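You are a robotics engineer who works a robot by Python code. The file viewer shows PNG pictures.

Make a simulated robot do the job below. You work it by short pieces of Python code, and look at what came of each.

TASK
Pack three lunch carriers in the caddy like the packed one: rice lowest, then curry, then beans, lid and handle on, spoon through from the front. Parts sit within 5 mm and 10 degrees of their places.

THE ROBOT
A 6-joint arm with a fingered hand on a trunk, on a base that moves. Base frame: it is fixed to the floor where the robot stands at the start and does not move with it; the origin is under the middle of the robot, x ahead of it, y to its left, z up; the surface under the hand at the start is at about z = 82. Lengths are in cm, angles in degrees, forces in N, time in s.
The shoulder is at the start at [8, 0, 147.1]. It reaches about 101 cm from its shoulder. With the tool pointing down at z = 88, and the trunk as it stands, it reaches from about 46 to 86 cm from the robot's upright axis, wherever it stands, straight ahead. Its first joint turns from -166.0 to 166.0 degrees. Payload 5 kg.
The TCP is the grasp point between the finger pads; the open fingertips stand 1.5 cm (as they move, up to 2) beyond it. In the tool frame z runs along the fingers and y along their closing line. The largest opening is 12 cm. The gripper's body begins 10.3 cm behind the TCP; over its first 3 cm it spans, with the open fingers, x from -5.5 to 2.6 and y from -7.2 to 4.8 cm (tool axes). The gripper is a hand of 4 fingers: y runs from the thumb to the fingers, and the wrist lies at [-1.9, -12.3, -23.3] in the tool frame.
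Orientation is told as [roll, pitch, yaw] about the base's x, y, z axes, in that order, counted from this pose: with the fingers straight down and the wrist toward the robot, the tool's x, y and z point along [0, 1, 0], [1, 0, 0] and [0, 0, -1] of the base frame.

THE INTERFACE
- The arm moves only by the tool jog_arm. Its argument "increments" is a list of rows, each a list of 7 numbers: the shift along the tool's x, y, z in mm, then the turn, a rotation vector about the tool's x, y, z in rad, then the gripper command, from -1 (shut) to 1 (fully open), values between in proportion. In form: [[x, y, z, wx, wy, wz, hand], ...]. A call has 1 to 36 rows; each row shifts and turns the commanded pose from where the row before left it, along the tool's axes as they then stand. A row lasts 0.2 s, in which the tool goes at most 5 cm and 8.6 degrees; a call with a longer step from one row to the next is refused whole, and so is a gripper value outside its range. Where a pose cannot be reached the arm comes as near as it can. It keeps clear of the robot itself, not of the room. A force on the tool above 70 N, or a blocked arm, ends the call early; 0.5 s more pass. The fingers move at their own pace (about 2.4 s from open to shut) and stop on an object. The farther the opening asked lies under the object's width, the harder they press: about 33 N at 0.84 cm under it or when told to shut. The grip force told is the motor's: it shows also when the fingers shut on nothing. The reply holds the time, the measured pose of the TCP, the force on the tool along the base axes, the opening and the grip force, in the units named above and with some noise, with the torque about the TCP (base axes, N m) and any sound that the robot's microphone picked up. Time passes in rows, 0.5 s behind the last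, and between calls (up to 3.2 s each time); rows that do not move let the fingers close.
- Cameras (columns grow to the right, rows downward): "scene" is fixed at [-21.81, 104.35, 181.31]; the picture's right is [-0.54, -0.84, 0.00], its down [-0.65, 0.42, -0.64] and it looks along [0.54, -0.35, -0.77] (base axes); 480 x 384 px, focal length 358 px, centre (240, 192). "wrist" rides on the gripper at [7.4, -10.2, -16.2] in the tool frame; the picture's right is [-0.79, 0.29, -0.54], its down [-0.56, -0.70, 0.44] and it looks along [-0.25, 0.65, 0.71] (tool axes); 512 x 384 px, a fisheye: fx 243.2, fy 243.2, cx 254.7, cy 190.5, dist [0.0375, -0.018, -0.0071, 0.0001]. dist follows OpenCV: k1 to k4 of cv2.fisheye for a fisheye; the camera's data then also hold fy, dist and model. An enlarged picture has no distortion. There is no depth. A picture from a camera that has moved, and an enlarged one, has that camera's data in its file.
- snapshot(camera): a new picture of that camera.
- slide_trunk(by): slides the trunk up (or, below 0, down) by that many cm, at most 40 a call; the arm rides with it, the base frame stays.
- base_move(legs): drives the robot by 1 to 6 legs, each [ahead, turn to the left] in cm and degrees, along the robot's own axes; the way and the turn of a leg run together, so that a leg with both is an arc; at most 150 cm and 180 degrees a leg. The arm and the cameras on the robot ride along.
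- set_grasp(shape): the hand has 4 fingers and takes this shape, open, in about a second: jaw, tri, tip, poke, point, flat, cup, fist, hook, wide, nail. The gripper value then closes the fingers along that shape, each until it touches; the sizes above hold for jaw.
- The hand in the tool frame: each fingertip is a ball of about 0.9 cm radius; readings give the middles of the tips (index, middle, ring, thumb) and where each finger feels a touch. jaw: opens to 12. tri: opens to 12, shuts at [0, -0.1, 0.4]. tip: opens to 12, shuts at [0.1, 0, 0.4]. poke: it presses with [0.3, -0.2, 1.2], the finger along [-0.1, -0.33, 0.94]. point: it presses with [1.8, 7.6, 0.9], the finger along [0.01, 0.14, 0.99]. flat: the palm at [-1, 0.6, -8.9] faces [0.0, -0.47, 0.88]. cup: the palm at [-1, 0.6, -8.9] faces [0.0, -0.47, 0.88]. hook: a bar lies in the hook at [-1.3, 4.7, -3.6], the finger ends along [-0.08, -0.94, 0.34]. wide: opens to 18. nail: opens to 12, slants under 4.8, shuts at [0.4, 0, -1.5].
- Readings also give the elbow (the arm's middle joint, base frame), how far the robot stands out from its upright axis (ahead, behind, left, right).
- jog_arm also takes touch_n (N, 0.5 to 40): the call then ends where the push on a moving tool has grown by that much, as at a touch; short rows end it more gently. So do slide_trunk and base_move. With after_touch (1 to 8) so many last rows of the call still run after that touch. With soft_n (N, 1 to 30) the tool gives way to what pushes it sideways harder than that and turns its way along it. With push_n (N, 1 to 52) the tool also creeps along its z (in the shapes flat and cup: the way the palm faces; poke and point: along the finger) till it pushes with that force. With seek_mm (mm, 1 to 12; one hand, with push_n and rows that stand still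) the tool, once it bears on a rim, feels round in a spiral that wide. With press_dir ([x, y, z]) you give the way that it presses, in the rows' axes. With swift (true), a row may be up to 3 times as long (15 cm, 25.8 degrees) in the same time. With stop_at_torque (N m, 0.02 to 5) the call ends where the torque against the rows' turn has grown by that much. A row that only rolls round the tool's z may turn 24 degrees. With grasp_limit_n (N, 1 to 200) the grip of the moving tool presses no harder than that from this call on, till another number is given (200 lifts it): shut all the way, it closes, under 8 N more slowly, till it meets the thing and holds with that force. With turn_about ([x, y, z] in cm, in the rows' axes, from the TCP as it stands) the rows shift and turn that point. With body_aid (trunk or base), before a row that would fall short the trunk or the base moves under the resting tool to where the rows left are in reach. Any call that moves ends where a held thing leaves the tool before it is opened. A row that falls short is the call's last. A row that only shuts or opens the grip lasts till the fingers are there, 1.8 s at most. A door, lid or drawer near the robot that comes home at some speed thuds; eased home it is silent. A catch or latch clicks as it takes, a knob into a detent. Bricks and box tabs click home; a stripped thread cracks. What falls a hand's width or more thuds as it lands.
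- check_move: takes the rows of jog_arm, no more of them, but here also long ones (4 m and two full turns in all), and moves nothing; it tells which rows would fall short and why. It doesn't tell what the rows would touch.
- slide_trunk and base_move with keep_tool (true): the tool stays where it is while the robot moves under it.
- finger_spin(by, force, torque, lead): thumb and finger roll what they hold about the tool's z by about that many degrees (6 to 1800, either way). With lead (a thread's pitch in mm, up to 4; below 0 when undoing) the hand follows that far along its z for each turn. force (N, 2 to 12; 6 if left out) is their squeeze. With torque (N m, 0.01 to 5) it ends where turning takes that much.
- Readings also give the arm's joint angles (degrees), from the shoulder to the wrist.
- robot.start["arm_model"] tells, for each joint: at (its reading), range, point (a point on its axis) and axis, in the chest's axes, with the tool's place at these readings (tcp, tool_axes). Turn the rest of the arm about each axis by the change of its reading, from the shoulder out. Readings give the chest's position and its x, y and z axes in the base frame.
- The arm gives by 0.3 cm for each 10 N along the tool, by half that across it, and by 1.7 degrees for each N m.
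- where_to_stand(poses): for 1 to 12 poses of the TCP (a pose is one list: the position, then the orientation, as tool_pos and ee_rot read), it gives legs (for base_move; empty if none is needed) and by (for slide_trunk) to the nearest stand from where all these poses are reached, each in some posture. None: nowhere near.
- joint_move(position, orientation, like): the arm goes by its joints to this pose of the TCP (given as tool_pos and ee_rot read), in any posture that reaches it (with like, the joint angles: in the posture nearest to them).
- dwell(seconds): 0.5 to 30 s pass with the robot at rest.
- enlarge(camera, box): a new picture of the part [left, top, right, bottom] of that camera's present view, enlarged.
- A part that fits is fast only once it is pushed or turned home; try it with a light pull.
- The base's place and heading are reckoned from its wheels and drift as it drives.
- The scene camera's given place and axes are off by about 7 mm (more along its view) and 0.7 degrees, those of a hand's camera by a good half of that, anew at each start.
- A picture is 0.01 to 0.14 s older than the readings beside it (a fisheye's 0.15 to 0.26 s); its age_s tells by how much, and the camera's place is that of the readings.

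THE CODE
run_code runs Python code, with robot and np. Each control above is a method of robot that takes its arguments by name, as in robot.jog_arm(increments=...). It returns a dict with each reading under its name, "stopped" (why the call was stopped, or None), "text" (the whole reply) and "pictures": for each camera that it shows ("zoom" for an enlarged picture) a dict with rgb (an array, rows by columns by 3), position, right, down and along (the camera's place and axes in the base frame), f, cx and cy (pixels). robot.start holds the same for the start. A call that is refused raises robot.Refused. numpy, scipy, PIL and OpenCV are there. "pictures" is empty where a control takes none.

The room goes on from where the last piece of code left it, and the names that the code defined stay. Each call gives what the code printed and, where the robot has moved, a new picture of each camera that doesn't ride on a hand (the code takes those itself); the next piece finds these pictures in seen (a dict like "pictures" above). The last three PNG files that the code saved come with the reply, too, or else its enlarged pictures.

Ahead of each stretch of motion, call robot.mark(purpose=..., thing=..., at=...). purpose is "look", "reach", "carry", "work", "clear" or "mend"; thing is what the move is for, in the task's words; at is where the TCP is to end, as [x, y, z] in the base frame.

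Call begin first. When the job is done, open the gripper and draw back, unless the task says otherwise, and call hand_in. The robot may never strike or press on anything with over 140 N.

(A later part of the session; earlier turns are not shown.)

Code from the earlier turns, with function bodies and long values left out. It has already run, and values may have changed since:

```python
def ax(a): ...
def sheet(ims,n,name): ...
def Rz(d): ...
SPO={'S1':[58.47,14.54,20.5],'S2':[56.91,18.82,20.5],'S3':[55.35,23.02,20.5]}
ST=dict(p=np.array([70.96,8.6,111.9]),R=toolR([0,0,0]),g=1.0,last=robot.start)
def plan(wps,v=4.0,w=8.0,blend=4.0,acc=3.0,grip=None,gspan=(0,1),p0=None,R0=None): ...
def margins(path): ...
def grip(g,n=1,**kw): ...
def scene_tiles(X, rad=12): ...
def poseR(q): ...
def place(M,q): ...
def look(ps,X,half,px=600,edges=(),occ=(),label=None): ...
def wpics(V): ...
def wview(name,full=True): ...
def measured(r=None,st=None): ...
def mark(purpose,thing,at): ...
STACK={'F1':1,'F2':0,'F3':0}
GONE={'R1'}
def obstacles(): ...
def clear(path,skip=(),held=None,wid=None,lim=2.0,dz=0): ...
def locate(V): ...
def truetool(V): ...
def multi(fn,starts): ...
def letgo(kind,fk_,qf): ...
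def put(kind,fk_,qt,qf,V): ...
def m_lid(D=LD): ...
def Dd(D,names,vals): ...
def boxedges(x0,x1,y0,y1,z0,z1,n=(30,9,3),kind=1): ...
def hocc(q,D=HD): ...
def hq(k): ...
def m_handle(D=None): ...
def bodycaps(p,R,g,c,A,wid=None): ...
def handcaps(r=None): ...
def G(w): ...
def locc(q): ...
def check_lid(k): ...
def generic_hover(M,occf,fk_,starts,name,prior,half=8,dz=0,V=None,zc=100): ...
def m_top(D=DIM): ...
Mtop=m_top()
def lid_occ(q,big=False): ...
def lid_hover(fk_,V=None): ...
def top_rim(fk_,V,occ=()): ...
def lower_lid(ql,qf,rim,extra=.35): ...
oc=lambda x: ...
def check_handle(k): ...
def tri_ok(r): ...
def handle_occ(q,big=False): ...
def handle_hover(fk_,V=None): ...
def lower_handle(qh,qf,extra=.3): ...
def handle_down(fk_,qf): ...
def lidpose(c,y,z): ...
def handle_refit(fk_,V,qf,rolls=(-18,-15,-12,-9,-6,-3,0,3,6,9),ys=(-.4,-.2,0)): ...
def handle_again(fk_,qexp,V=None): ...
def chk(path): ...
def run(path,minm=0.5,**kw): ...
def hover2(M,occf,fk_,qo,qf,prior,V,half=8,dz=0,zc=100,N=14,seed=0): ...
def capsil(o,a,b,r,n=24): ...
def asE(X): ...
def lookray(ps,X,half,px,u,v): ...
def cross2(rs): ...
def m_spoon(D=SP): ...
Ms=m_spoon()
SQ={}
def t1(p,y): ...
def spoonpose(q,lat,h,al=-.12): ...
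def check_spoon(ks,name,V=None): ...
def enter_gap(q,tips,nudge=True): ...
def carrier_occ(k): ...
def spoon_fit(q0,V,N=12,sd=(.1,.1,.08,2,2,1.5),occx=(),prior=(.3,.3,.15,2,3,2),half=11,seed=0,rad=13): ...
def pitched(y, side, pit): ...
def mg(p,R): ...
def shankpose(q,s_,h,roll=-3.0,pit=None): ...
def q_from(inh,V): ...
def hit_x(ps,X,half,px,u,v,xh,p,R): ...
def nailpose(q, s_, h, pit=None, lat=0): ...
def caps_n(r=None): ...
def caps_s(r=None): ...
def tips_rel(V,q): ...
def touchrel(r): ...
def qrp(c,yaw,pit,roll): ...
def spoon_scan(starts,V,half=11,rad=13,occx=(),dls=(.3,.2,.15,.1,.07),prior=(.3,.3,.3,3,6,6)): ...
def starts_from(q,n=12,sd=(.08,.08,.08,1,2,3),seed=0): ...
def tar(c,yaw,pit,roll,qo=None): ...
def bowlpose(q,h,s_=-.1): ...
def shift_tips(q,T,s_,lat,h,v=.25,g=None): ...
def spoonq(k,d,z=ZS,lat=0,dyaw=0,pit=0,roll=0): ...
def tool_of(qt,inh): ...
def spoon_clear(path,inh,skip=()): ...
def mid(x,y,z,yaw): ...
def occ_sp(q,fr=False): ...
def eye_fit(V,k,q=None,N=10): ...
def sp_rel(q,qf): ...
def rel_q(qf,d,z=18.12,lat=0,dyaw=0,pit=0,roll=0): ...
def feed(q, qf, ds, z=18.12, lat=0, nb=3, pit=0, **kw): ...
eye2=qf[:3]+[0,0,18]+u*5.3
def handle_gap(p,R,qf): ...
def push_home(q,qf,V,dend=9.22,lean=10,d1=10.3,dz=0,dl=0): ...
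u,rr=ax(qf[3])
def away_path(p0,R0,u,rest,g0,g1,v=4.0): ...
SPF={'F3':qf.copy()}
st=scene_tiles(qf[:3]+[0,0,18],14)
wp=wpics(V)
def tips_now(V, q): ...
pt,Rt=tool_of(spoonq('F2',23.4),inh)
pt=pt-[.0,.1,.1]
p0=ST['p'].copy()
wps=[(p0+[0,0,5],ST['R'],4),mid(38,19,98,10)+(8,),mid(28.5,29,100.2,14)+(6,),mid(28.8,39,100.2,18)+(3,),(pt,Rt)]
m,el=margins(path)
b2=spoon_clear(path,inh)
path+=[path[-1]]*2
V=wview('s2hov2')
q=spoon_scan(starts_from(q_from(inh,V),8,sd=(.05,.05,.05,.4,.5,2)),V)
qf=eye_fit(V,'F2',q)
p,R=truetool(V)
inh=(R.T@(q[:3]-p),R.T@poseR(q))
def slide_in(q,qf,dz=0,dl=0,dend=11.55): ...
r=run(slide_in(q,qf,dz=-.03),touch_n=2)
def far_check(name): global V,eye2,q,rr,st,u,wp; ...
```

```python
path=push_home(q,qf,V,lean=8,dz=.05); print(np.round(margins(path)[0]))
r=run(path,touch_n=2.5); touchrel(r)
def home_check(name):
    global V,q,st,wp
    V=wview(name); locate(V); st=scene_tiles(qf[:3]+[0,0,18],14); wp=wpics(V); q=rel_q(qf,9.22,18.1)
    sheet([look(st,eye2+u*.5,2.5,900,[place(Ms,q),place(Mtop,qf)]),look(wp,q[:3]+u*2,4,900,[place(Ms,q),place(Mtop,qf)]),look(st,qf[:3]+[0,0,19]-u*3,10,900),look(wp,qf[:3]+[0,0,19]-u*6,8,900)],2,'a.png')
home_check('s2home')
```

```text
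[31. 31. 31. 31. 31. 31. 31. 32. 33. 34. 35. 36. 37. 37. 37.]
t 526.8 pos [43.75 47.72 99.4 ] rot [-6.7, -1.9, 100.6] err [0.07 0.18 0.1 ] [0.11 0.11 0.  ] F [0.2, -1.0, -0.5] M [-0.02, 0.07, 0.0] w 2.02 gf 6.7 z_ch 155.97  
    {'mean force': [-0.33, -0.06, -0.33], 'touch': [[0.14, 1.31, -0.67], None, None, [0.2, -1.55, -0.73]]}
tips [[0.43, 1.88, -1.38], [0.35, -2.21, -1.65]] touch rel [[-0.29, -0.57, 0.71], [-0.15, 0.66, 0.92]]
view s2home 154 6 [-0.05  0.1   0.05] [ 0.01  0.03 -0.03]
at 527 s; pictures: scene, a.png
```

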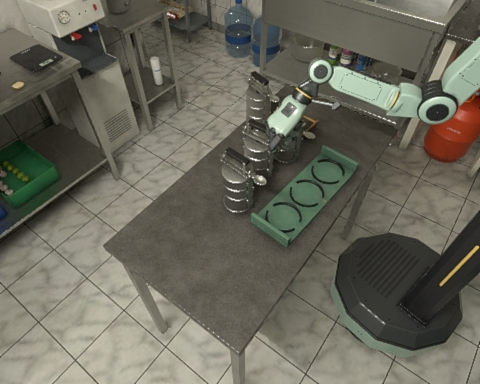

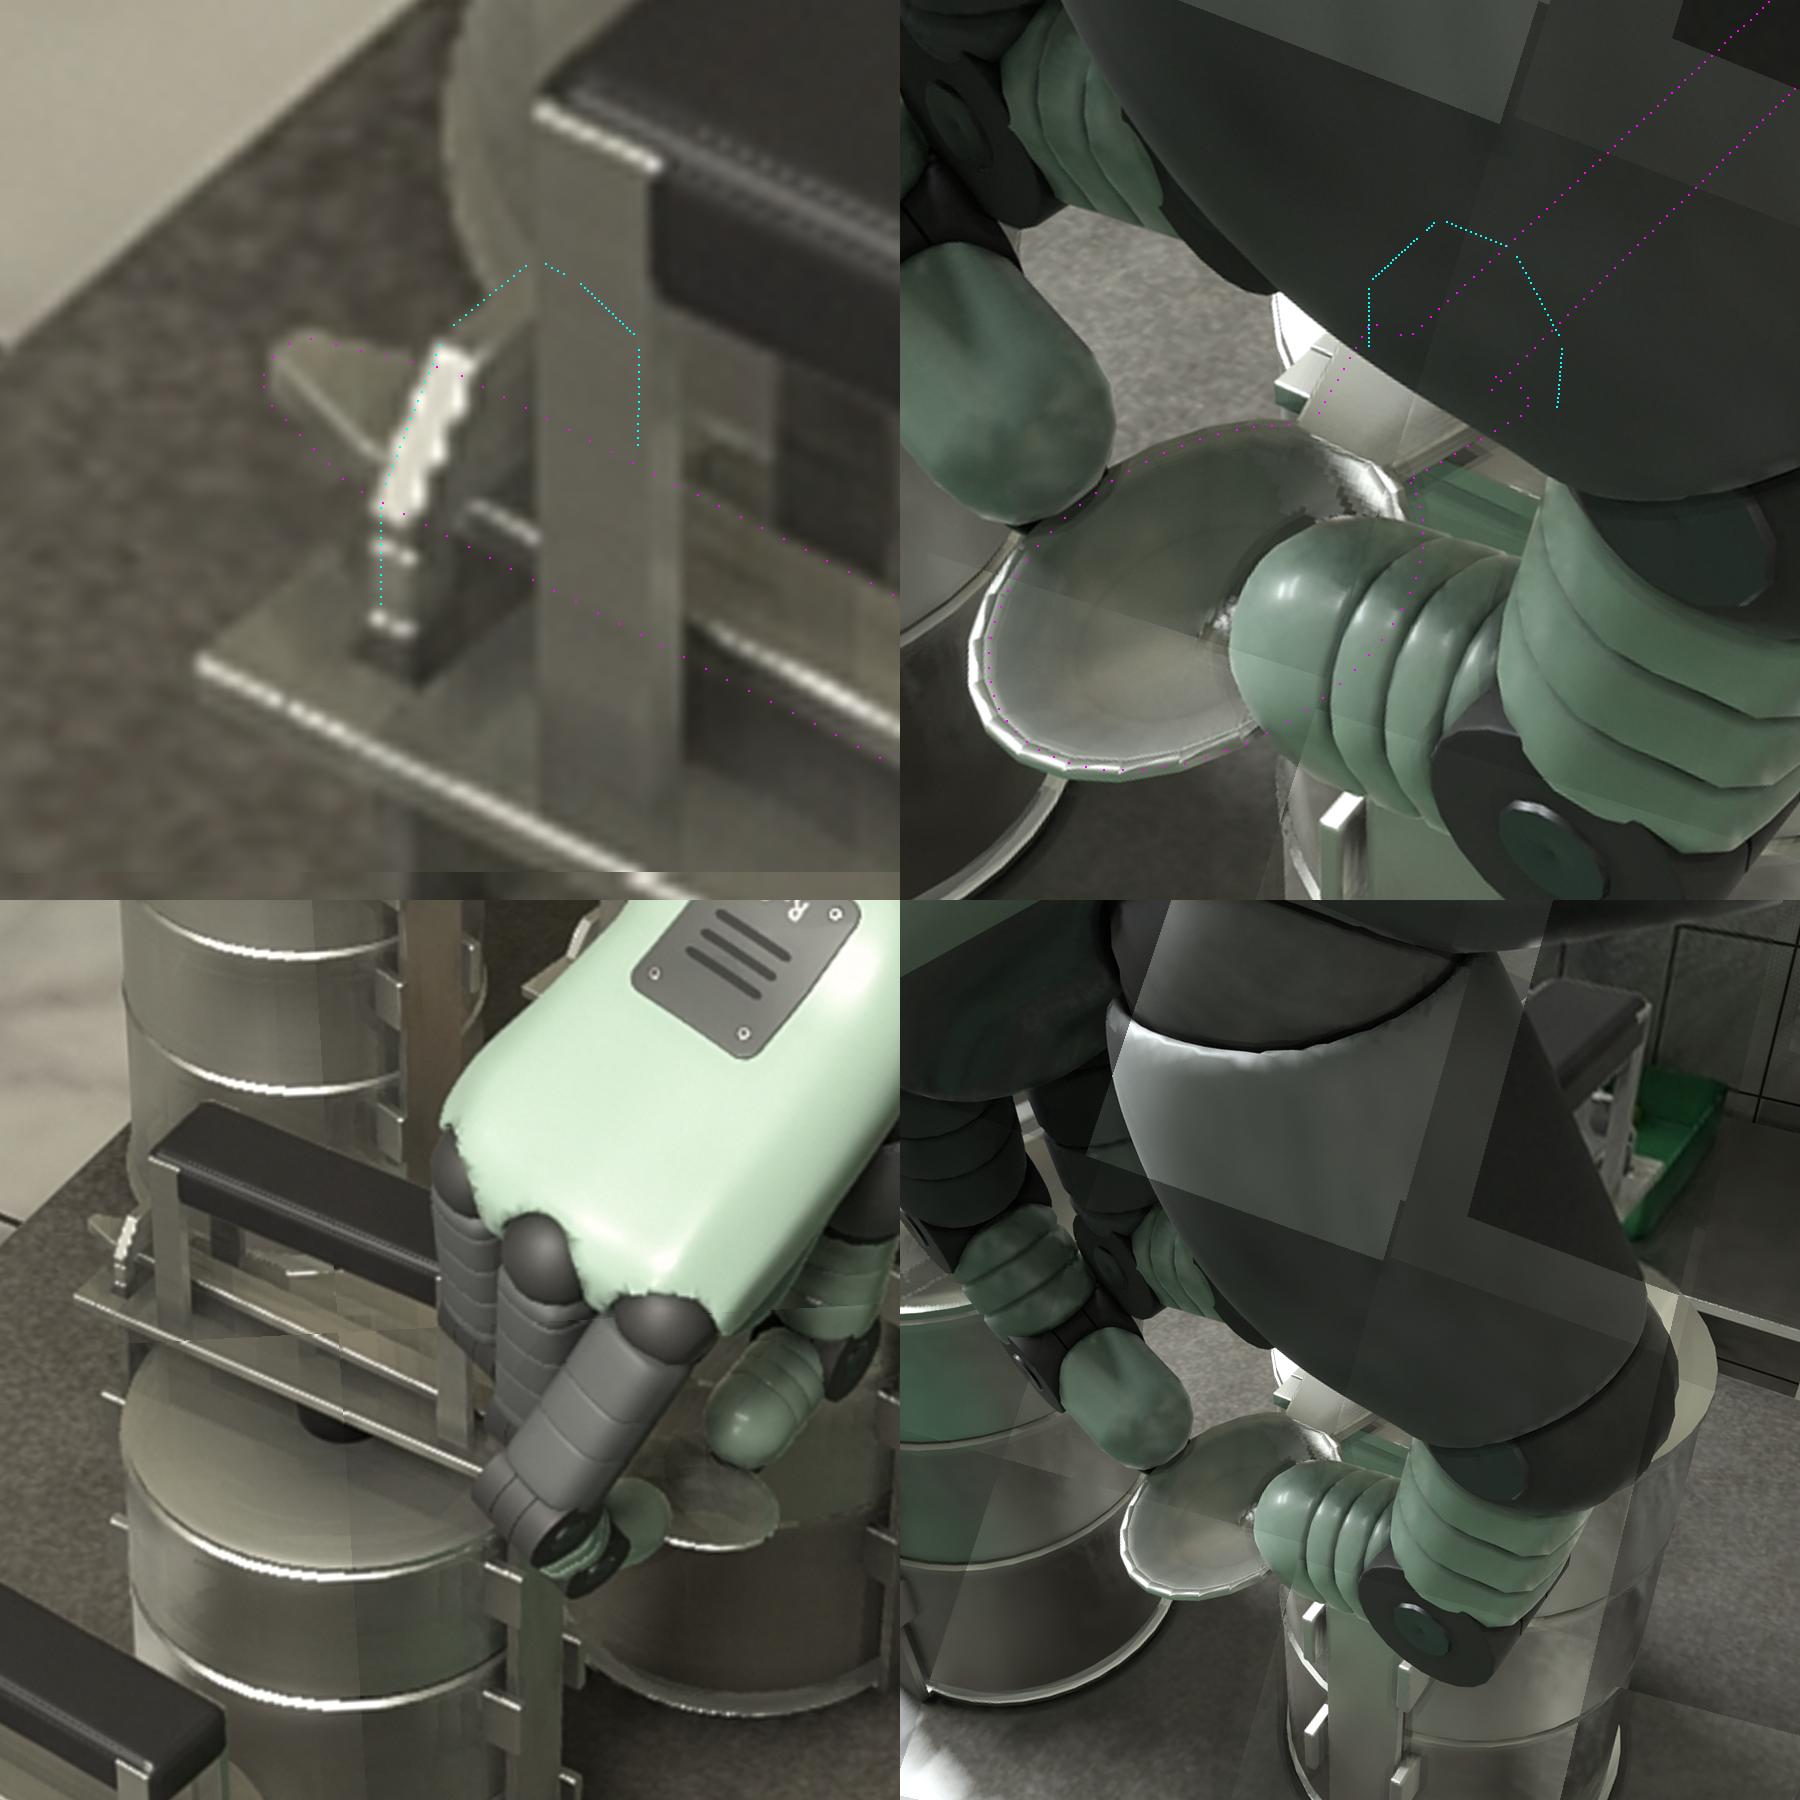

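```python
SPF['F2']=qf.copy(); STACK['F2']=6; SPO['S3']=[55.69,22.81,18.7]
ph,Rh=bowlpose(SQ['S3'],1.45,s_=-.1); Rh=Rz(-1.5)@Rh; ph=ph-[.12,.3,.03]; p0=ST['p'].copy(); u,rr=ax(qf[3])
rest=[([39,34,101],[0,0,101],6),([45,21,94],[0,0,101],6),(ph+[-1,-1.2,3.5],Rh,3),(ph,Rh)]
path=away_path(p0,ST['R'],u,rest,G(3.8),G(3.1),v=3.5); b=clear(path[2:],lim=2.5,skip=('S3',)); print(np.round(margins(path)[0]))
def nail_clear(path,skip=(),lim=2.5):
    p0,R0=measured(ST['last'],2); caps=[(R0.T@(a-p0),R0.T@(b-p0),r_) for a,b,r_ in caps_s()]; best={}
    O={k:v for k,v in obstacles().items() if k not in skip}
    for i,(p,R,g) in enumerate(path):
        for k,X in O.items():
            L=(X-p)@R
            for j,(a,b,r_) in enumerate(caps):
                ab=b-a; s=np.clip((L-a)@ab/(ab@ab),0,1); d=np.linalg.norm(L-a-s[:,None]*ab,axis=1).min()-r_
                if d<best.get(k,(lim,))[0]: best[k]=(round(float(d),1),i,j)
    print('nail clearance',best); return best
nail_clear(path[2:],skip=('S3',))
```

```text
rows 15 clearance under 2.5: {('F2', 'finger'): (0.0, 1), ('F2', 'thumb'): (2.0, 0), ('F1', 'finger'): (1.6, 14)}
[36. 35. 32. 28. 24. 21. 19. 18. 18. 18. 19. 21. 24. 28. 33. 33. 31.]
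nail clearance {'F2': (1.8, 0, 0), 'F1': (2.0, 14, 2)}
at 527 s; pictures: none, as the robot has not moved
```

```python
mark('clear','spoon',p0-u*2.2+[0,0,2.2])
r=grip(G(3.8),1); touchrel(r)
assert r['gripper_width']>3.3
mark('reach','spoon',bowlpose(SQ['S3'],.6)[0])
r=run(path+[path[-1]]*2); touchrel(r)
V=wview('s3hover'); locate(V)
q=spoon_fit(SQ['S3'].copy(),V,N=10,sd=(.08,.08,.02,1.5,.3,.3),prior=(.3,.3,.05,2,.5,.5)); T=tips_rel(V,q)
st=scene_tiles(qf[:3]+[0,0,18],14); qs=rel_q(qf,9.22,18.0); wp=wpics(V)
sheet([look(st,qf[:3]+[0,0,18]-u*2,10,1000,[place(Ms,qs)]),look(wp,q[:3],5,1000,[place(Ms,q)],caps_s())],2,'b.png')
```

```text
t 528.5 pos [43.76 47.71 99.41] rot [-6.8, -1.9, 100.6] err [0.08 0.17 0.11] [ 0.13  0.01 -0.  ] F [-0.6, -0.3, -0.7] M [0.01, 0.02, -0.04] w 3.8 gf 0.0 z_ch 155.97  
    {'mean force': [-0.02, 0.24, -0.22]}
tips [[0.34, 2.88, -1.51], [0.28, -2.91, -1.62]] touch rel []
t 532.5 pos [55.85 22.82 83.85] rot [-0.2, 0.1, 101.6] err [0.05 0.07 0.12] [-0.06 -0.22 -0.13] F [0.1, -0.6, 0.5] M [0.02, -0.02, 0.01] w 3.01 gf 0.0 z_ch 155.97  
    {'mean force': [-0.22, 0.34, 0.16]}
tips [[0.39, 2.48, -1.46], [0.23, -2.45, -1.63]] touch rel []
view s3hover 63 0 [ 0.01 -0.06  0.04] [ 0.08  0.1  -0.08]
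   146.0 [55.69, 22.79, 84.0, 20.4, 0.22, 0.26] [[121.0, 0.01, 0.96], [35.0, 0.01, 0.86]]
   144.0 [55.7, 22.79, 83.99, 20.4, -0.02, 0.19] [[123.0, 0.01, 0.94], [35.0, 0.01, 0.8]]
   144.0 [55.69, 22.79, 84.0, 20.4, 0.0, 0.2] [[124.0, 0.01, 0.94], [35.0, 0.02, 0.8]]
bowl in hand [ 0.24 -0.21 -0.2 ] tip in hand [-15.76   2.42  -0.14] pitch up -0.16 roll 0.30
tips (along,left,up) [[0.29, 2.69, 1.26], [-0.36, -2.2, 1.44]] true-cmd [0.09 0.29 0.07]
at 533 s; pictures: scene, a.png, b.png
```

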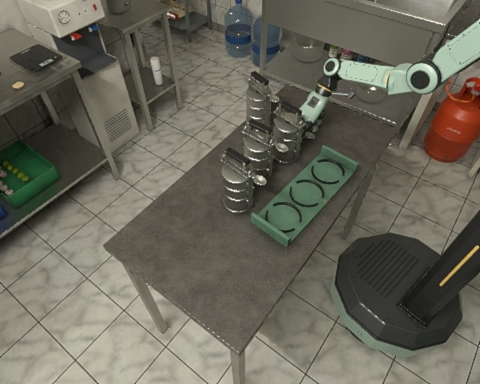

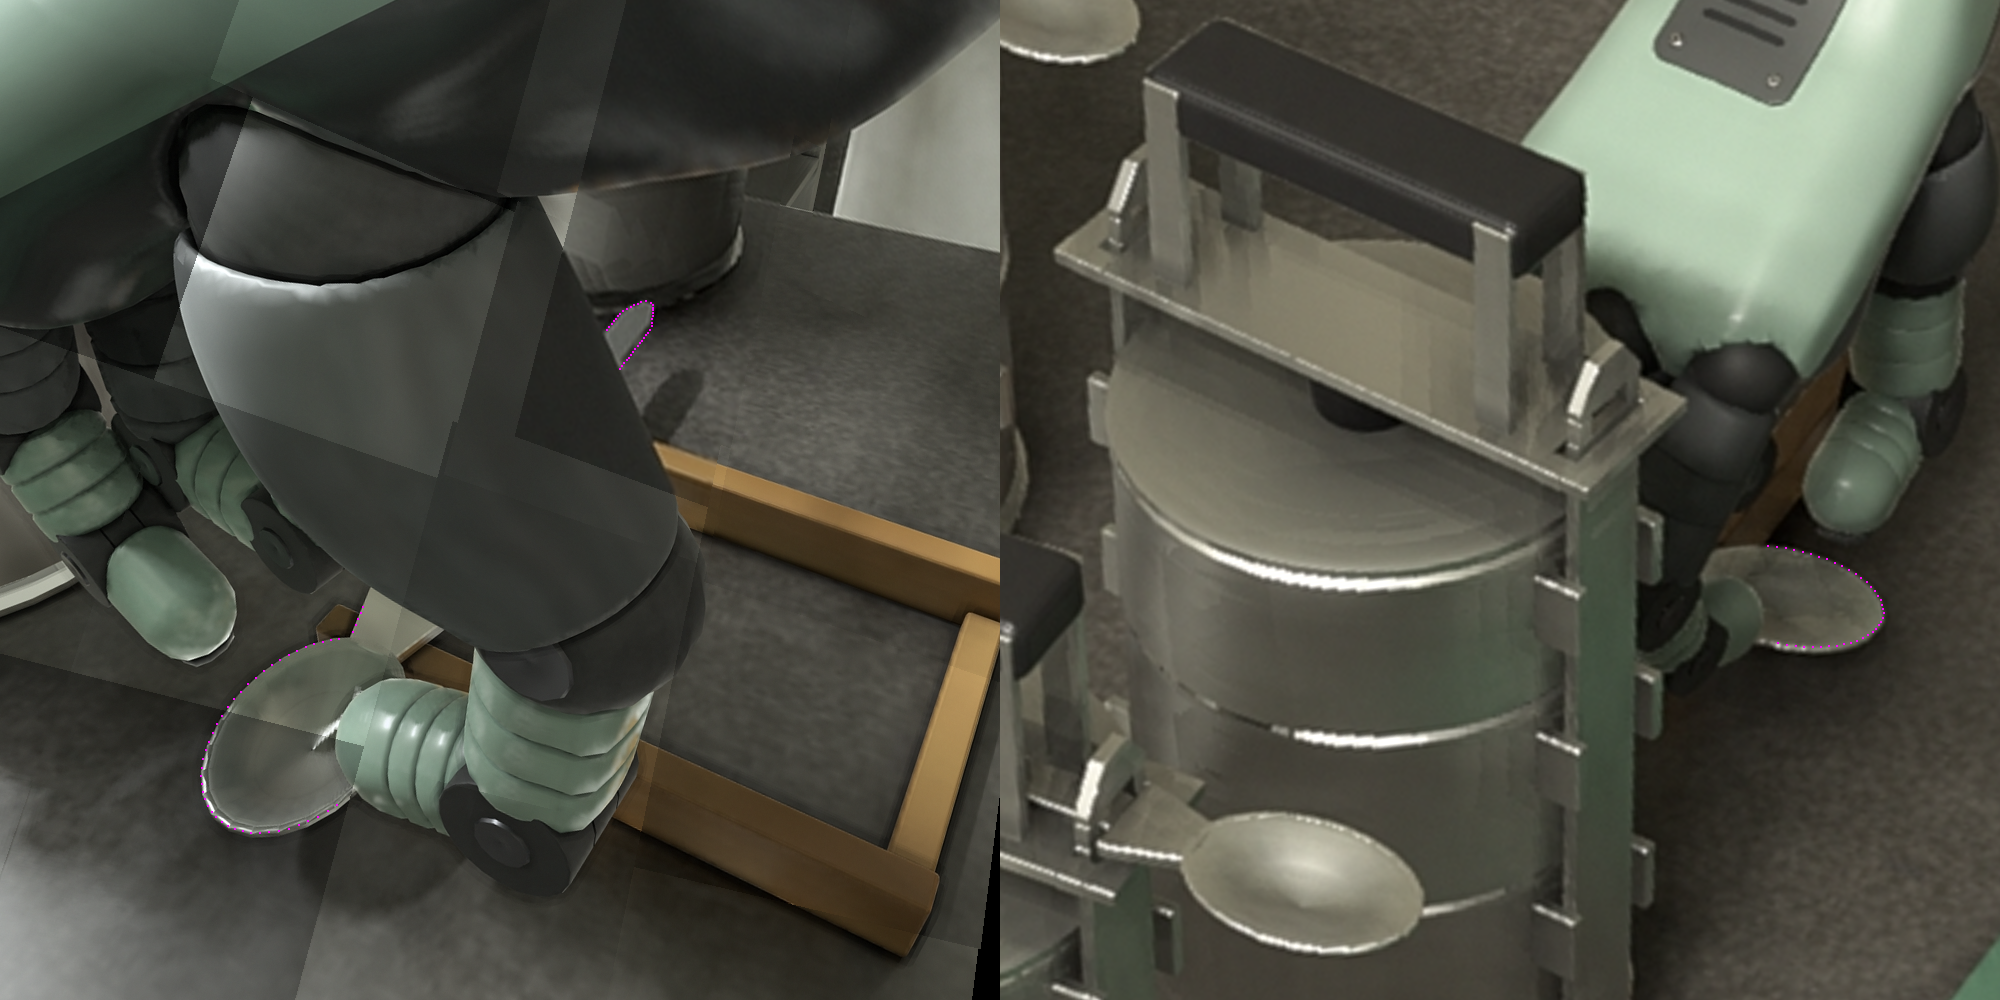

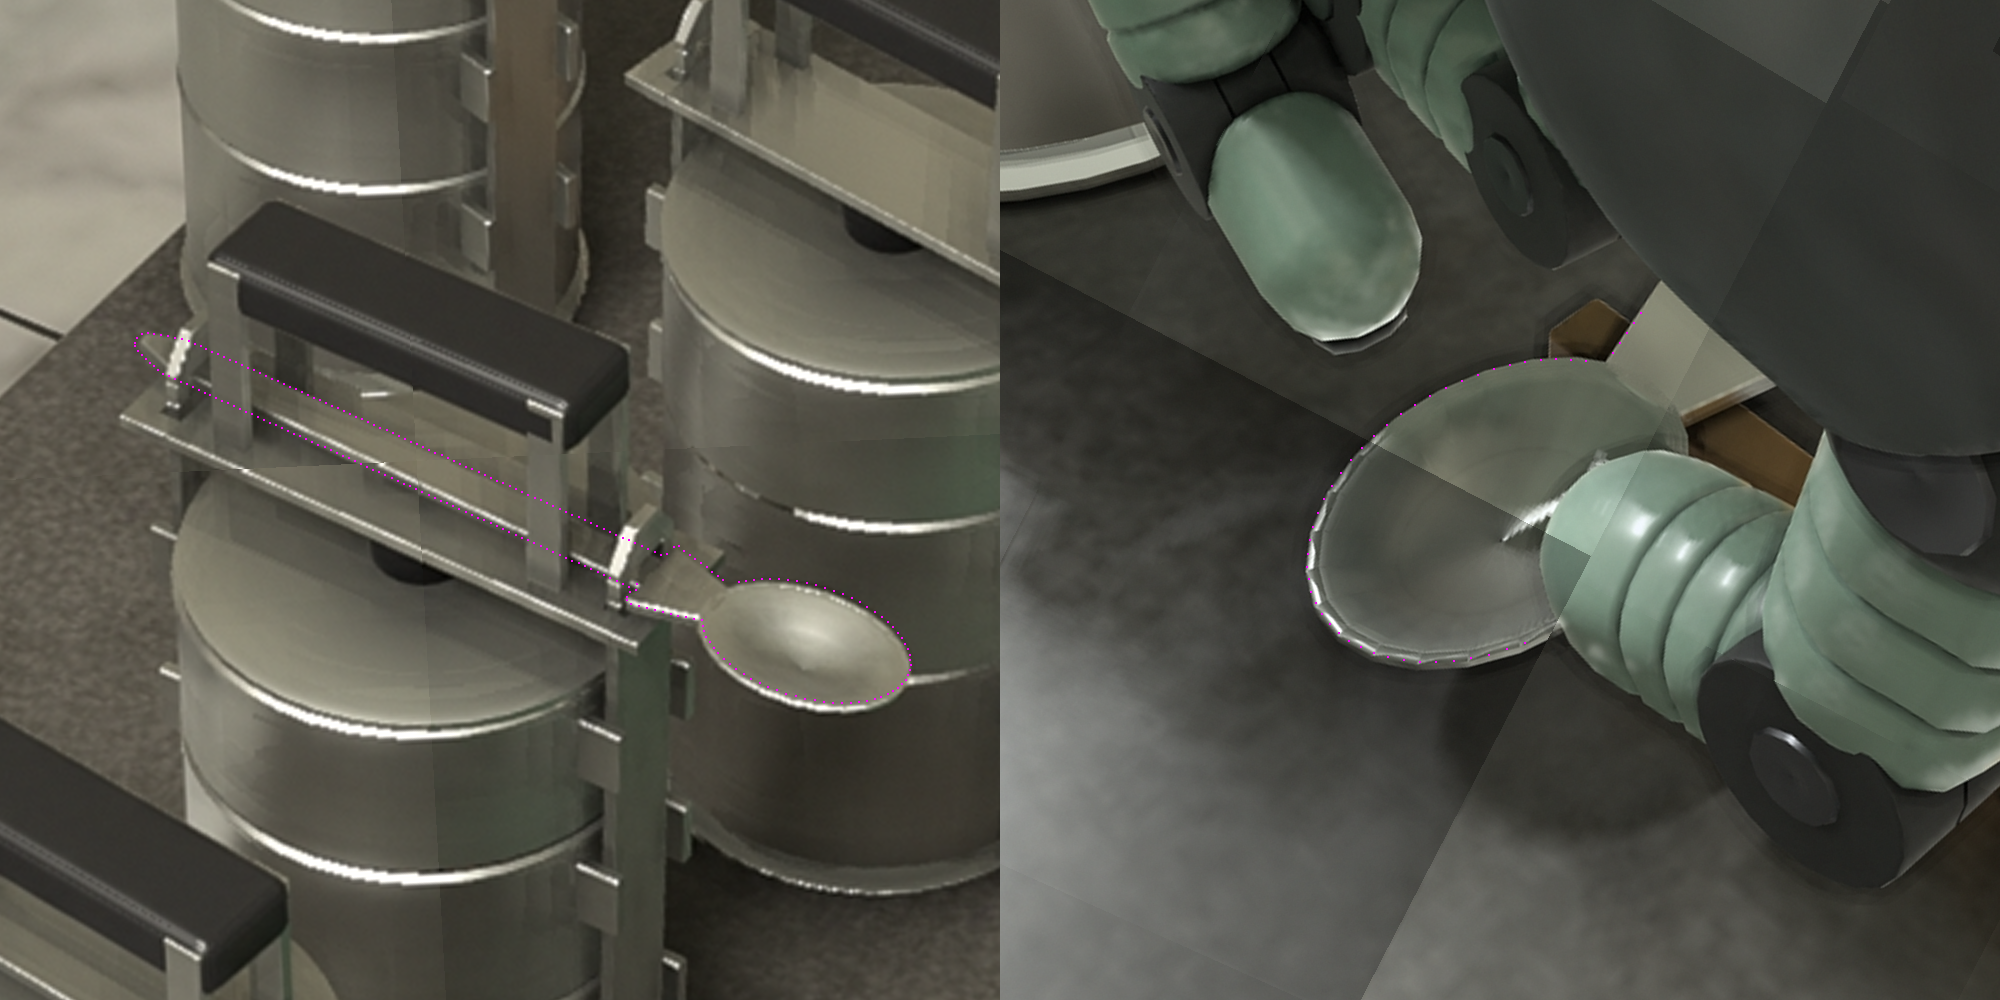

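```python
SQ['S3']=np.array([55.69,22.79,83.95,20.4,0,0]); q=SQ['S3'].copy(); u3,rr3=ax(20.4); p0,R0=ST['p'].copy(),ST['R'].copy(); dd=rr3*.22-u3*.03
r=run([(p0+dd*f+[0,0,-z],R0,ST['g']) for f,z in((.8,.1),(1,.3),(1,.55),(1,.72),(1,.72))],touch_n=3); T=tips_now(V,q)
Vb=wview('s3c'); Vb['e']=V['e']
sheet([look(wpics(Vb),q[:3],4,800,[place(Ms,q)],caps_s()),look(scene_tiles(q[:3],5),q[:3],4,800,[place(Ms,q)],caps_s())],2,'a.png')
```

```text
t 533.8 pos [56.04 22.58 83.19] rot [-0.2, 0.1, 101.6] err [0.19 0.04 0.18] [-0.06 -0.22 -0.13] F [-0.3, 0.3, -1.1] M [-0.02, 0.03, 0.05] w 3.01 gf 0.1 z_ch 155.97  
tips [[0.38, 2.39, 0.64], [-0.26, -2.5, 0.82]]
at 534 s; pictures: scene, a.png
```

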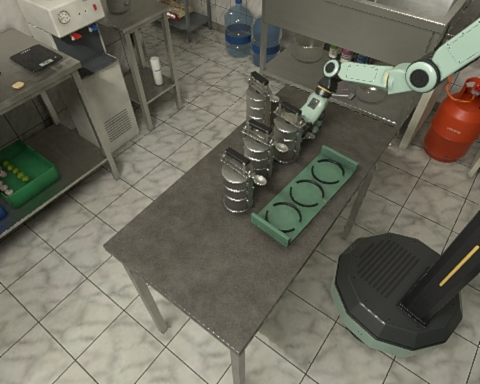

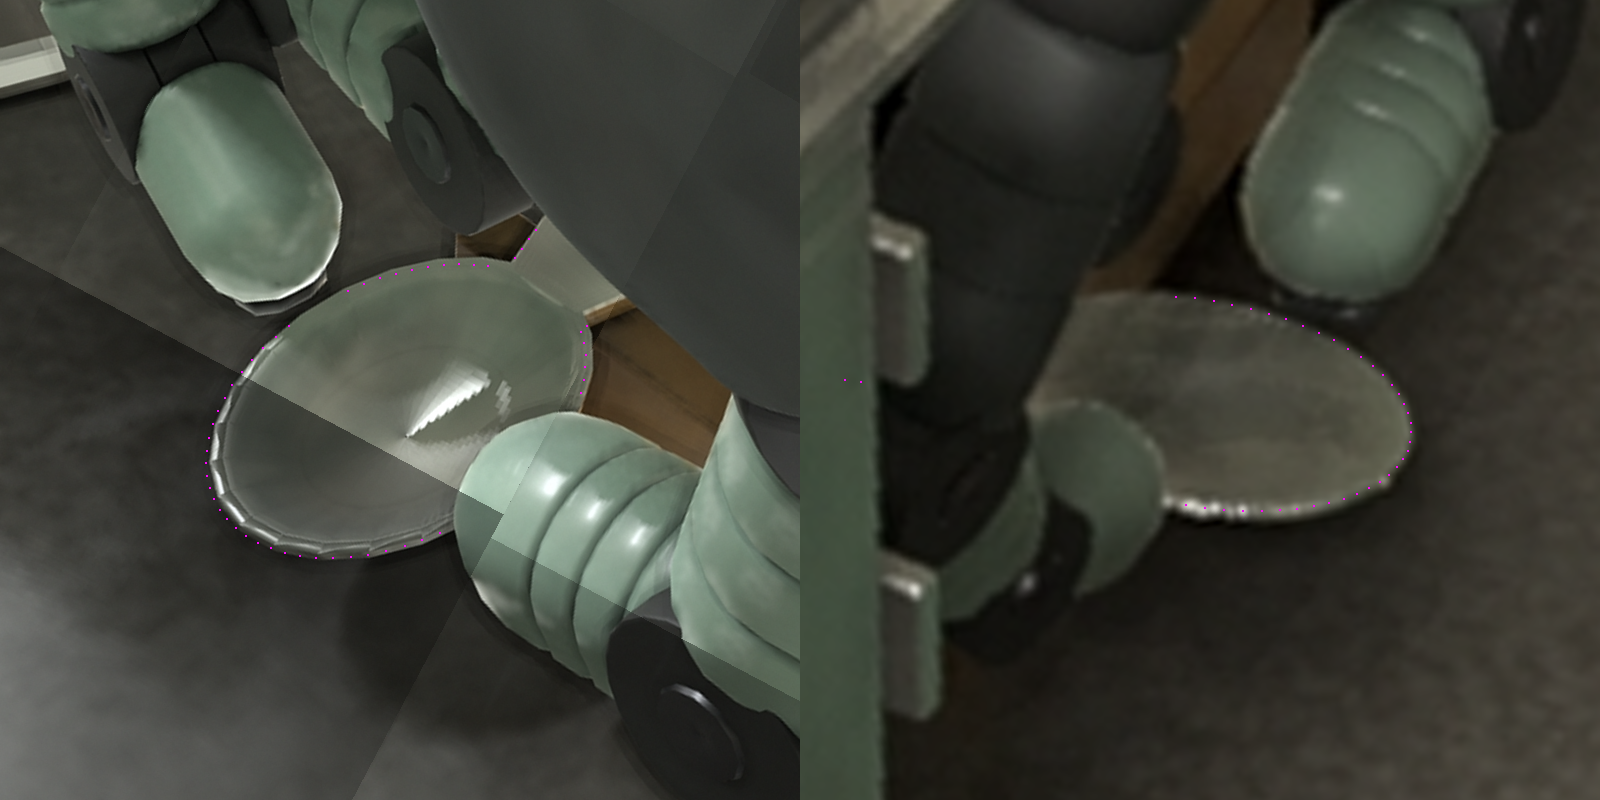

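```python
p0,R0=ST['p'].copy(),ST['R'].copy()
r=run([(p0-u3*.05-[0,0,.15],R0,ST['g'])]*2,touch_n=3)
r=grip(-1,3,grasp_limit_n=6); touchrel(r)
assert 1.7<r['gripper_width']<2.5
V=wview('s3d'); locate(V)
q=spoon_scan(starts_from(qrp(np.array([55.69,22.7,83.9]),20,1.5,0),10),V); T=tips_rel(V,q)
sheet([look(wpics(V),q[:3],4,800,[place(Ms,q)],caps_s()),look(scene_tiles(q[:3],5),q[:3],4,800,[place(Ms,q)],caps_s())],2,'b.png')
```

```text
t 534.5 pos [55.93 22.68 82.96] rot [-0.2, 0.1, 101.6] err [0.12 0.16 0.1 ] [-0.06 -0.22 -0.13] F [-0.5, 0.2, -0.3] M [0.0, -0.01, 0.03] w 3.01 gf 0.0 z_ch 155.97  
t 536.0 pos [55.92 22.68 82.98] rot [-0.2, 0.1, 101.6] err [0.11 0.16 0.12] [-0.06 -0.22 -0.13] F [0.2, -0.4, 0.7] M [-0.03, -0.02, 0.0] w 2.1 gf 5.4 z_ch 155.97  
    {'mean force': [-0.11, 0.01, 0.45], 'touch': [[0.19, 1.24, -0.75], None, None, [0.57, -1.56, -0.72]]}
tips [[0.46, 1.85, -1.32], [0.37, -2.17, -1.68]] touch rel [[-0.27, -0.61, 0.57], [0.2, 0.61, 0.96]]
view s3d 34 0 [ 0.08 -0.07  0.02] [ 0.08  0.14 -0.08]
   98.0 [55.8, 22.62, 83.93, 18.95, -0.39, -2.43] [[107.0, 0.02, 0.75], [27.0, 0.02, 0.67]]
   89.0 [55.77, 22.7, 83.76, 21.23, 2.08, -2.95] [[92.0, 0.02, 0.71], [30.0, 0.01, 0.8]]
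   87.0 [55.76, 22.58, 83.88, 19.42, 0.68, -0.51] [[95.0, 0.02, 0.66], [30.0, 0.02, 0.8]]
bowl in hand [ 0.13 -0.16 -1.02] tip in hand [-15.92   2.08  -1.61] yaw 18.97 pitch up 2.17 roll -1.16 | in hand: yaw 7.9 pitch up 2.1 roll -1.1
tips (along,left,up) [[-0.04, 2.03, 0.3], [-0.49, -1.96, 0.68]] true-cmd [0.1  0.28 0.05]
at 536 s; pictures: scene, a.png, b.png
```

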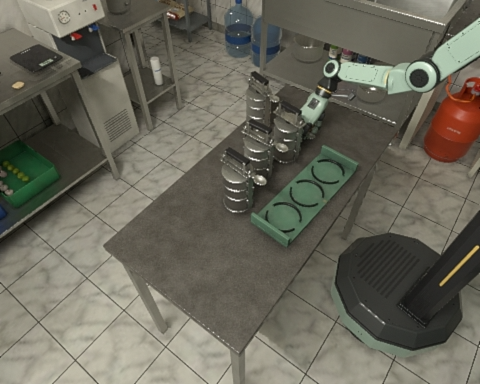

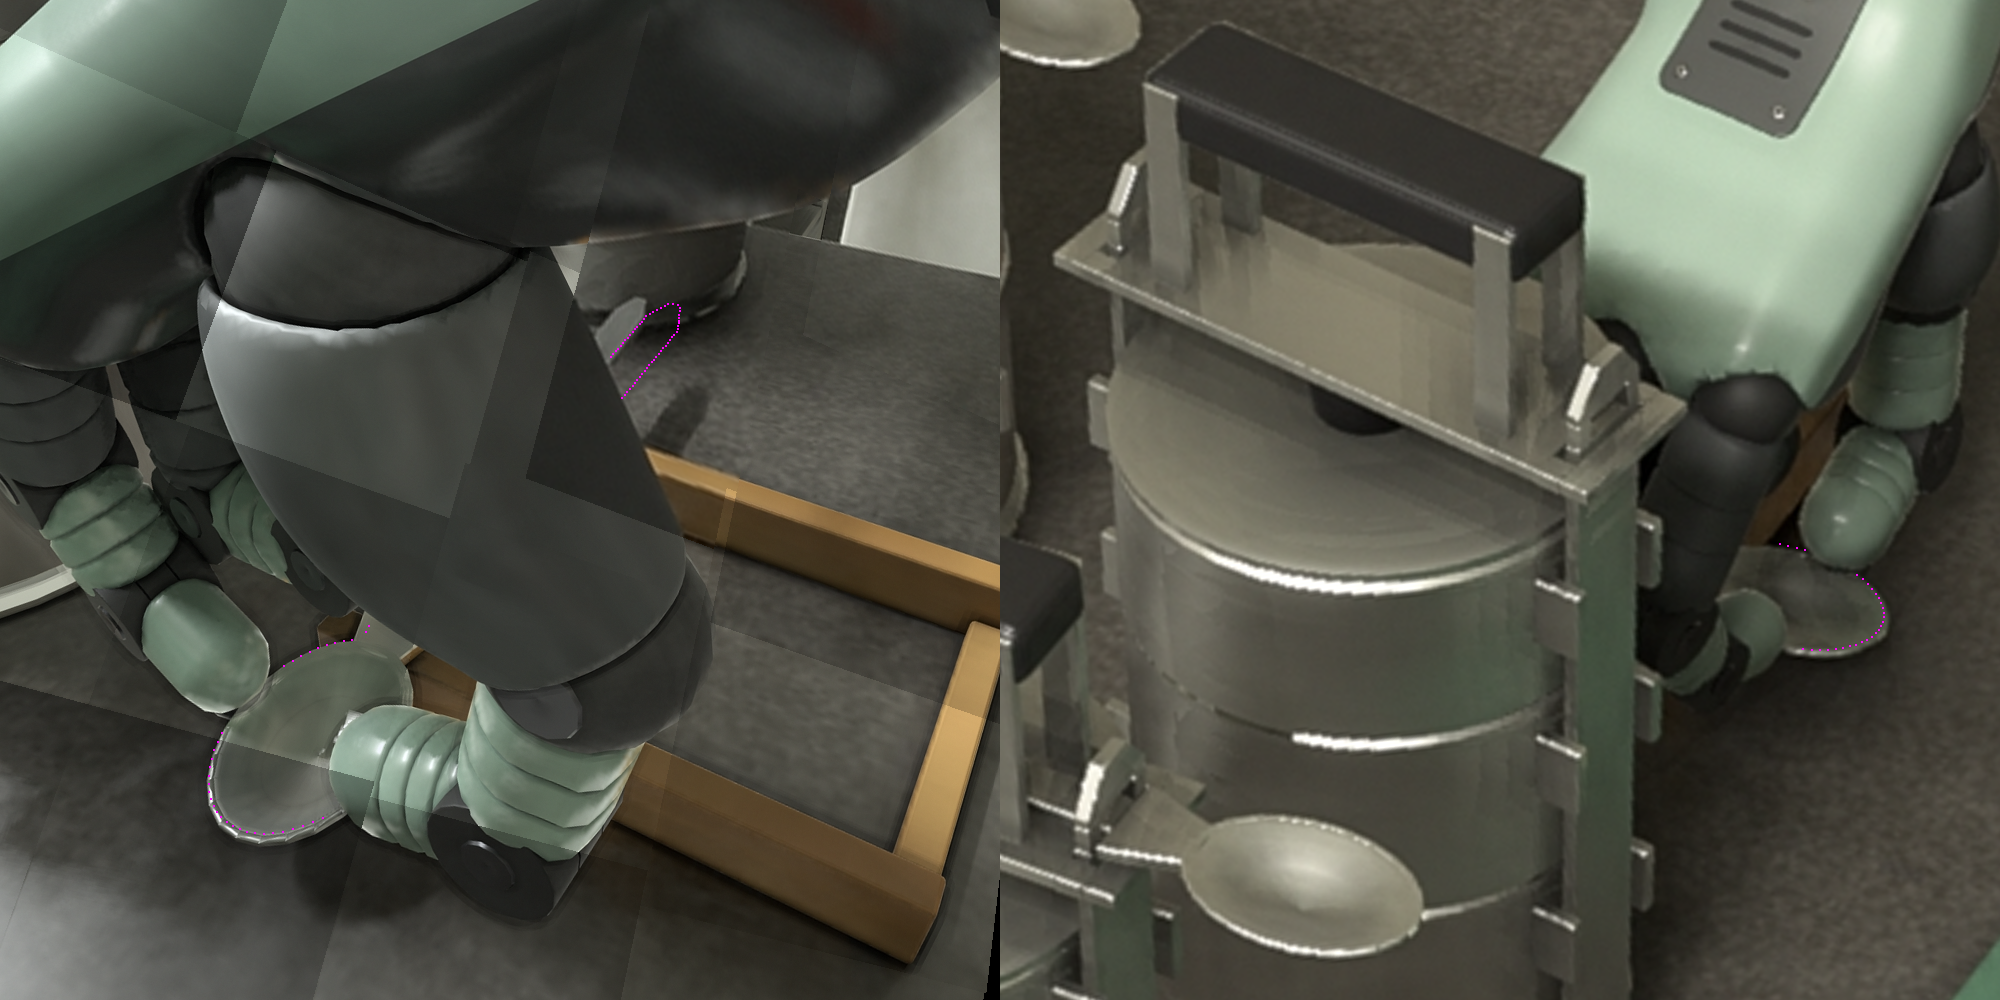

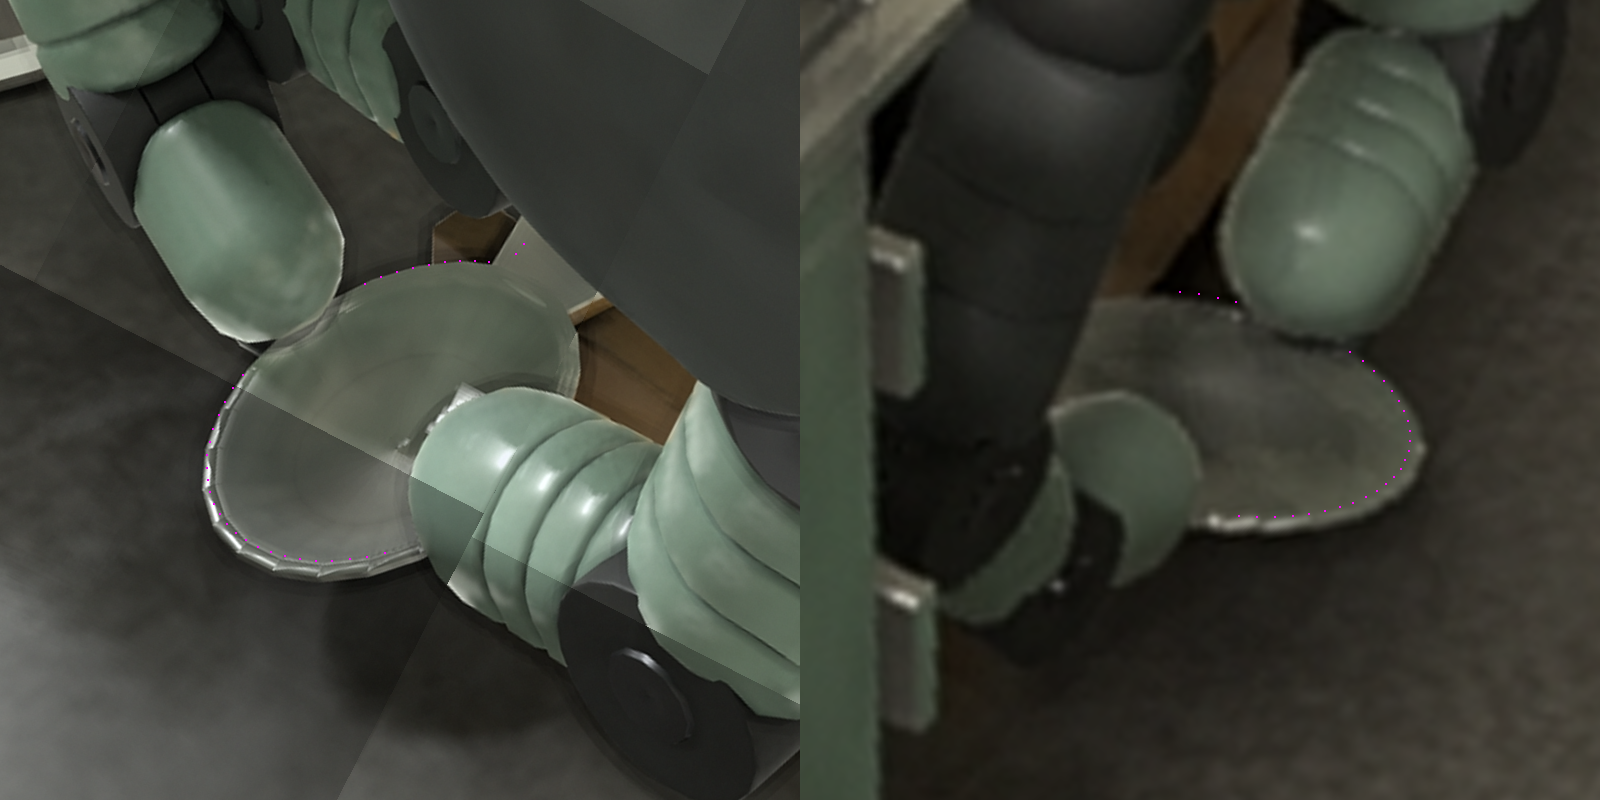

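```python
q=spoon_scan(starts_from(qrp(np.array([55.74,22.62,83.85]),22.5,3,-1),14,sd=(.06,.06,.06,.7,1,2)),V); T=tips_rel(V,q)
```

```text
130.0 [55.72, 22.6, 83.89, 22.41, 1.09, -1.98] [[111.0, 0.01, 0.96], [28.0, 0.01, 0.82]]
   129.0 [55.76, 22.61, 83.91, 22.46, 0.39, -2.14] [[109.0, 0.01, 0.96], [29.0, 0.01, 0.83]]
   129.0 [55.72, 22.59, 83.9, 22.42, 1.16, -1.94] [[111.0, 0.01, 0.96], [28.0, 0.01, 0.79]]
bowl in hand [ 0.22 -0.17 -0.99] tip in hand [-15.67   3.03  -1.6 ] yaw 22.41 pitch up 2.25 roll 0.26 | in hand: yaw 11.4 pitch up 2.2 roll 0.3
tips (along,left,up) [[0.18, 2.03, 0.33], [-0.51, -1.93, 0.72]] true-cmd [0.1  0.28 0.05]
at 536 s; pictures: a.png
```

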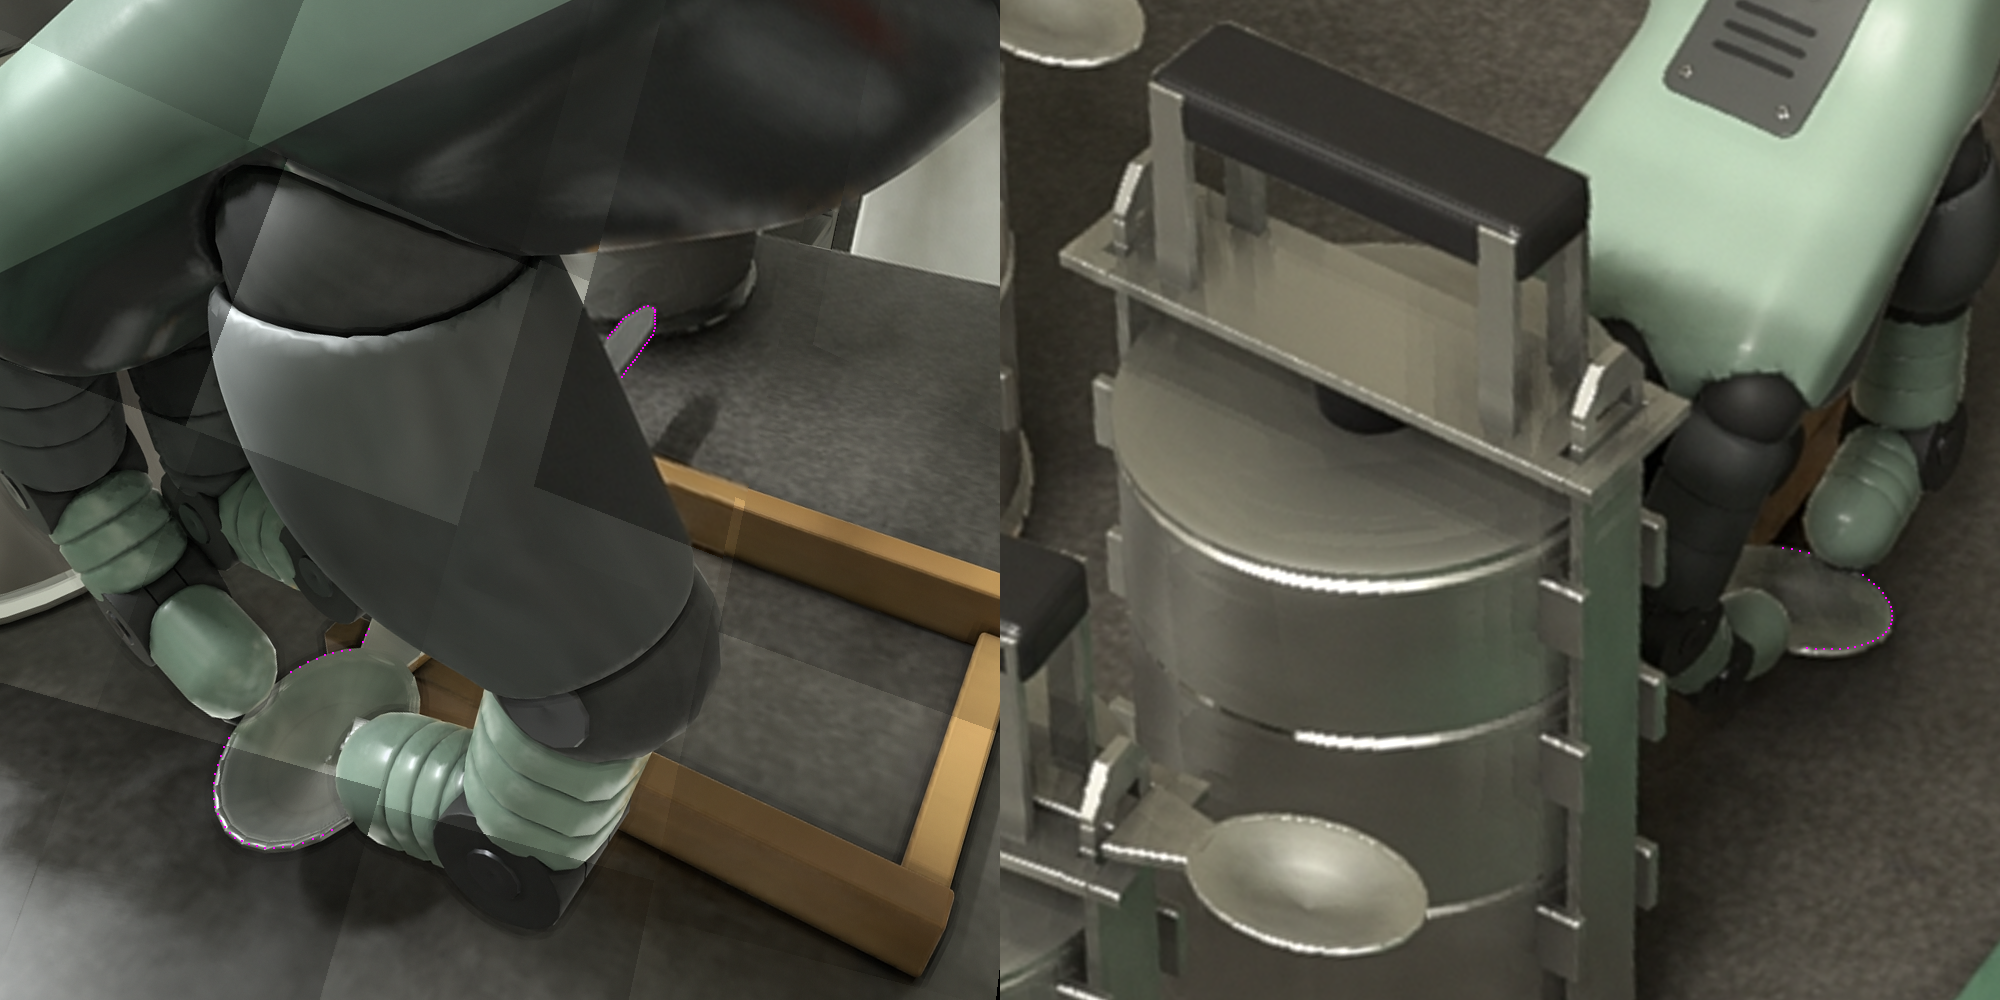

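```python
p,R=truetool(V); q=qrp(q[:3]-[0,0,.05],21.5,1.5,0); inh=(R.T@(q[:3]-p),R.T@poseR(q)); GONE.add('S3')
pt,Rt=tool_of(spoonq('F1',23.5,z=18.25),inh); pt=pt-[.05,.15,.08]; p0=ST['p'].copy()
wps=[(p0+[-.3,-.5,5],ST['R'],4),mid(39,21.5,98,12)+(7,),mid(30.5,25,100.3,12)+(3,),(pt,Rt)]
path=plan(wps,v=3.0,acc=5); m,el=margins(path); print(np.round(m)); b=nail_clear(path); b2=spoon_clear(path[:-4],inh); spoon_clear(path,inh); clear(path[2:],lim=3)
assert m.min()>3 and min([a[0] for a in b2.values()]+[4])>1.5
mark('carry','spoon',tool_of(spoonq('F1',9.23),inh)[0])
r=run(path+[path[-1]]*2); touchrel(r)
V=wview('s3hov'); locate(V)
q=spoon_scan(starts_from(q_from(inh,V),14,sd=(.06,.06,.06,1.3,1.3,2)),V); qf=eye_fit(V,'F1',q); sp_rel(q,qf)
```

```text
[30. 33. 33. 30. 26. 24. 22. 21. 20. 19. 19. 20. 21. 23. 25. 26. 26. 26.]
nail clearance {'F1': (2.3, 0, 2)}
spoon clearance {'PK': (2.2, 0), 'F1': (3.4, 13)}
spoon clearance {'PK': (2.2, 0), 'F1': (0.8, 17)}
rows 16 clearance under 3.0: {('F1', 'finger'): (2.7, 3)}
t 540.2 pos [31.53 31.09 99.35] rot [1.6, 0.4, 92.8] err [0.06 0.19 0.1 ] [-0.07  0.22  0.22] F [-0.3, 0.7, -0.9] M [0.0, 0.01, -0.01] w 2.05 gf 6.1 z_ch 155.97  
    {'mean force': [0.14, 0.02, -0.02], 'touch': [[0.08, 1.4, -0.71], None, None, [0.43, -1.58, -0.73]]}
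tips [[0.46, 1.85, -1.32], [0.37, -2.17, -1.68]] touch rel [[-0.38, -0.45, 0.61], [0.06, 0.59, 0.95]]
view s3hov 206 12 [-0.08 -0.09  0.03] [-0.13  0.11 -0.1 ]
   285.0 [31.23, 31.09, 100.17, 13.36, -3.8, -0.46] [[103.0, 0.01, 0.86], [204.0, 0.01, 0.96]]
   274.0 [31.23, 31.09, 100.18, 13.39, -3.21, -0.32] [[104.0, 0.01, 0.82], [204.0, 0.01, 0.93]]
   264.0 [31.25, 31.06, 100.15, 13.5, -3.79, -0.51] [[102.0, 0.02, 0.78], [204.0, 0.01, 0.9]]
bowl in hand [ 0.21 -0.09 -0.91] tip in hand [-15.71   3.    -1.24] yaw 13.34 pitch up -0.43 roll -3.81 | in hand: yaw 11.0 pitch up 1.2 roll -3.6
   178.0 [54.27, 36.06, 82.0] [[96.0, 0.02, 0.71], [115.0, 0.02, 0.96]]
   177.0 [54.27, 36.07, 82.01] [[97.0, 0.02, 0.68], [115.0, 0.02, 0.97]]
   177.0 [54.27, 36.07, 82.01] [[95.0, 0.02, 0.71], [115.0, 0.02, 0.96]]
eye shift (along,left,up) [ 0.01  0.09 -0.02]
bowl [-23.57   0.14  18.16] tip [-7.35  0.38 18.04] | line at front eye [-5.4   0.4  18.03] at far eye [ 5.4   0.56 17.95]
at 540 s; pictures: scene, a.png, b.png
```

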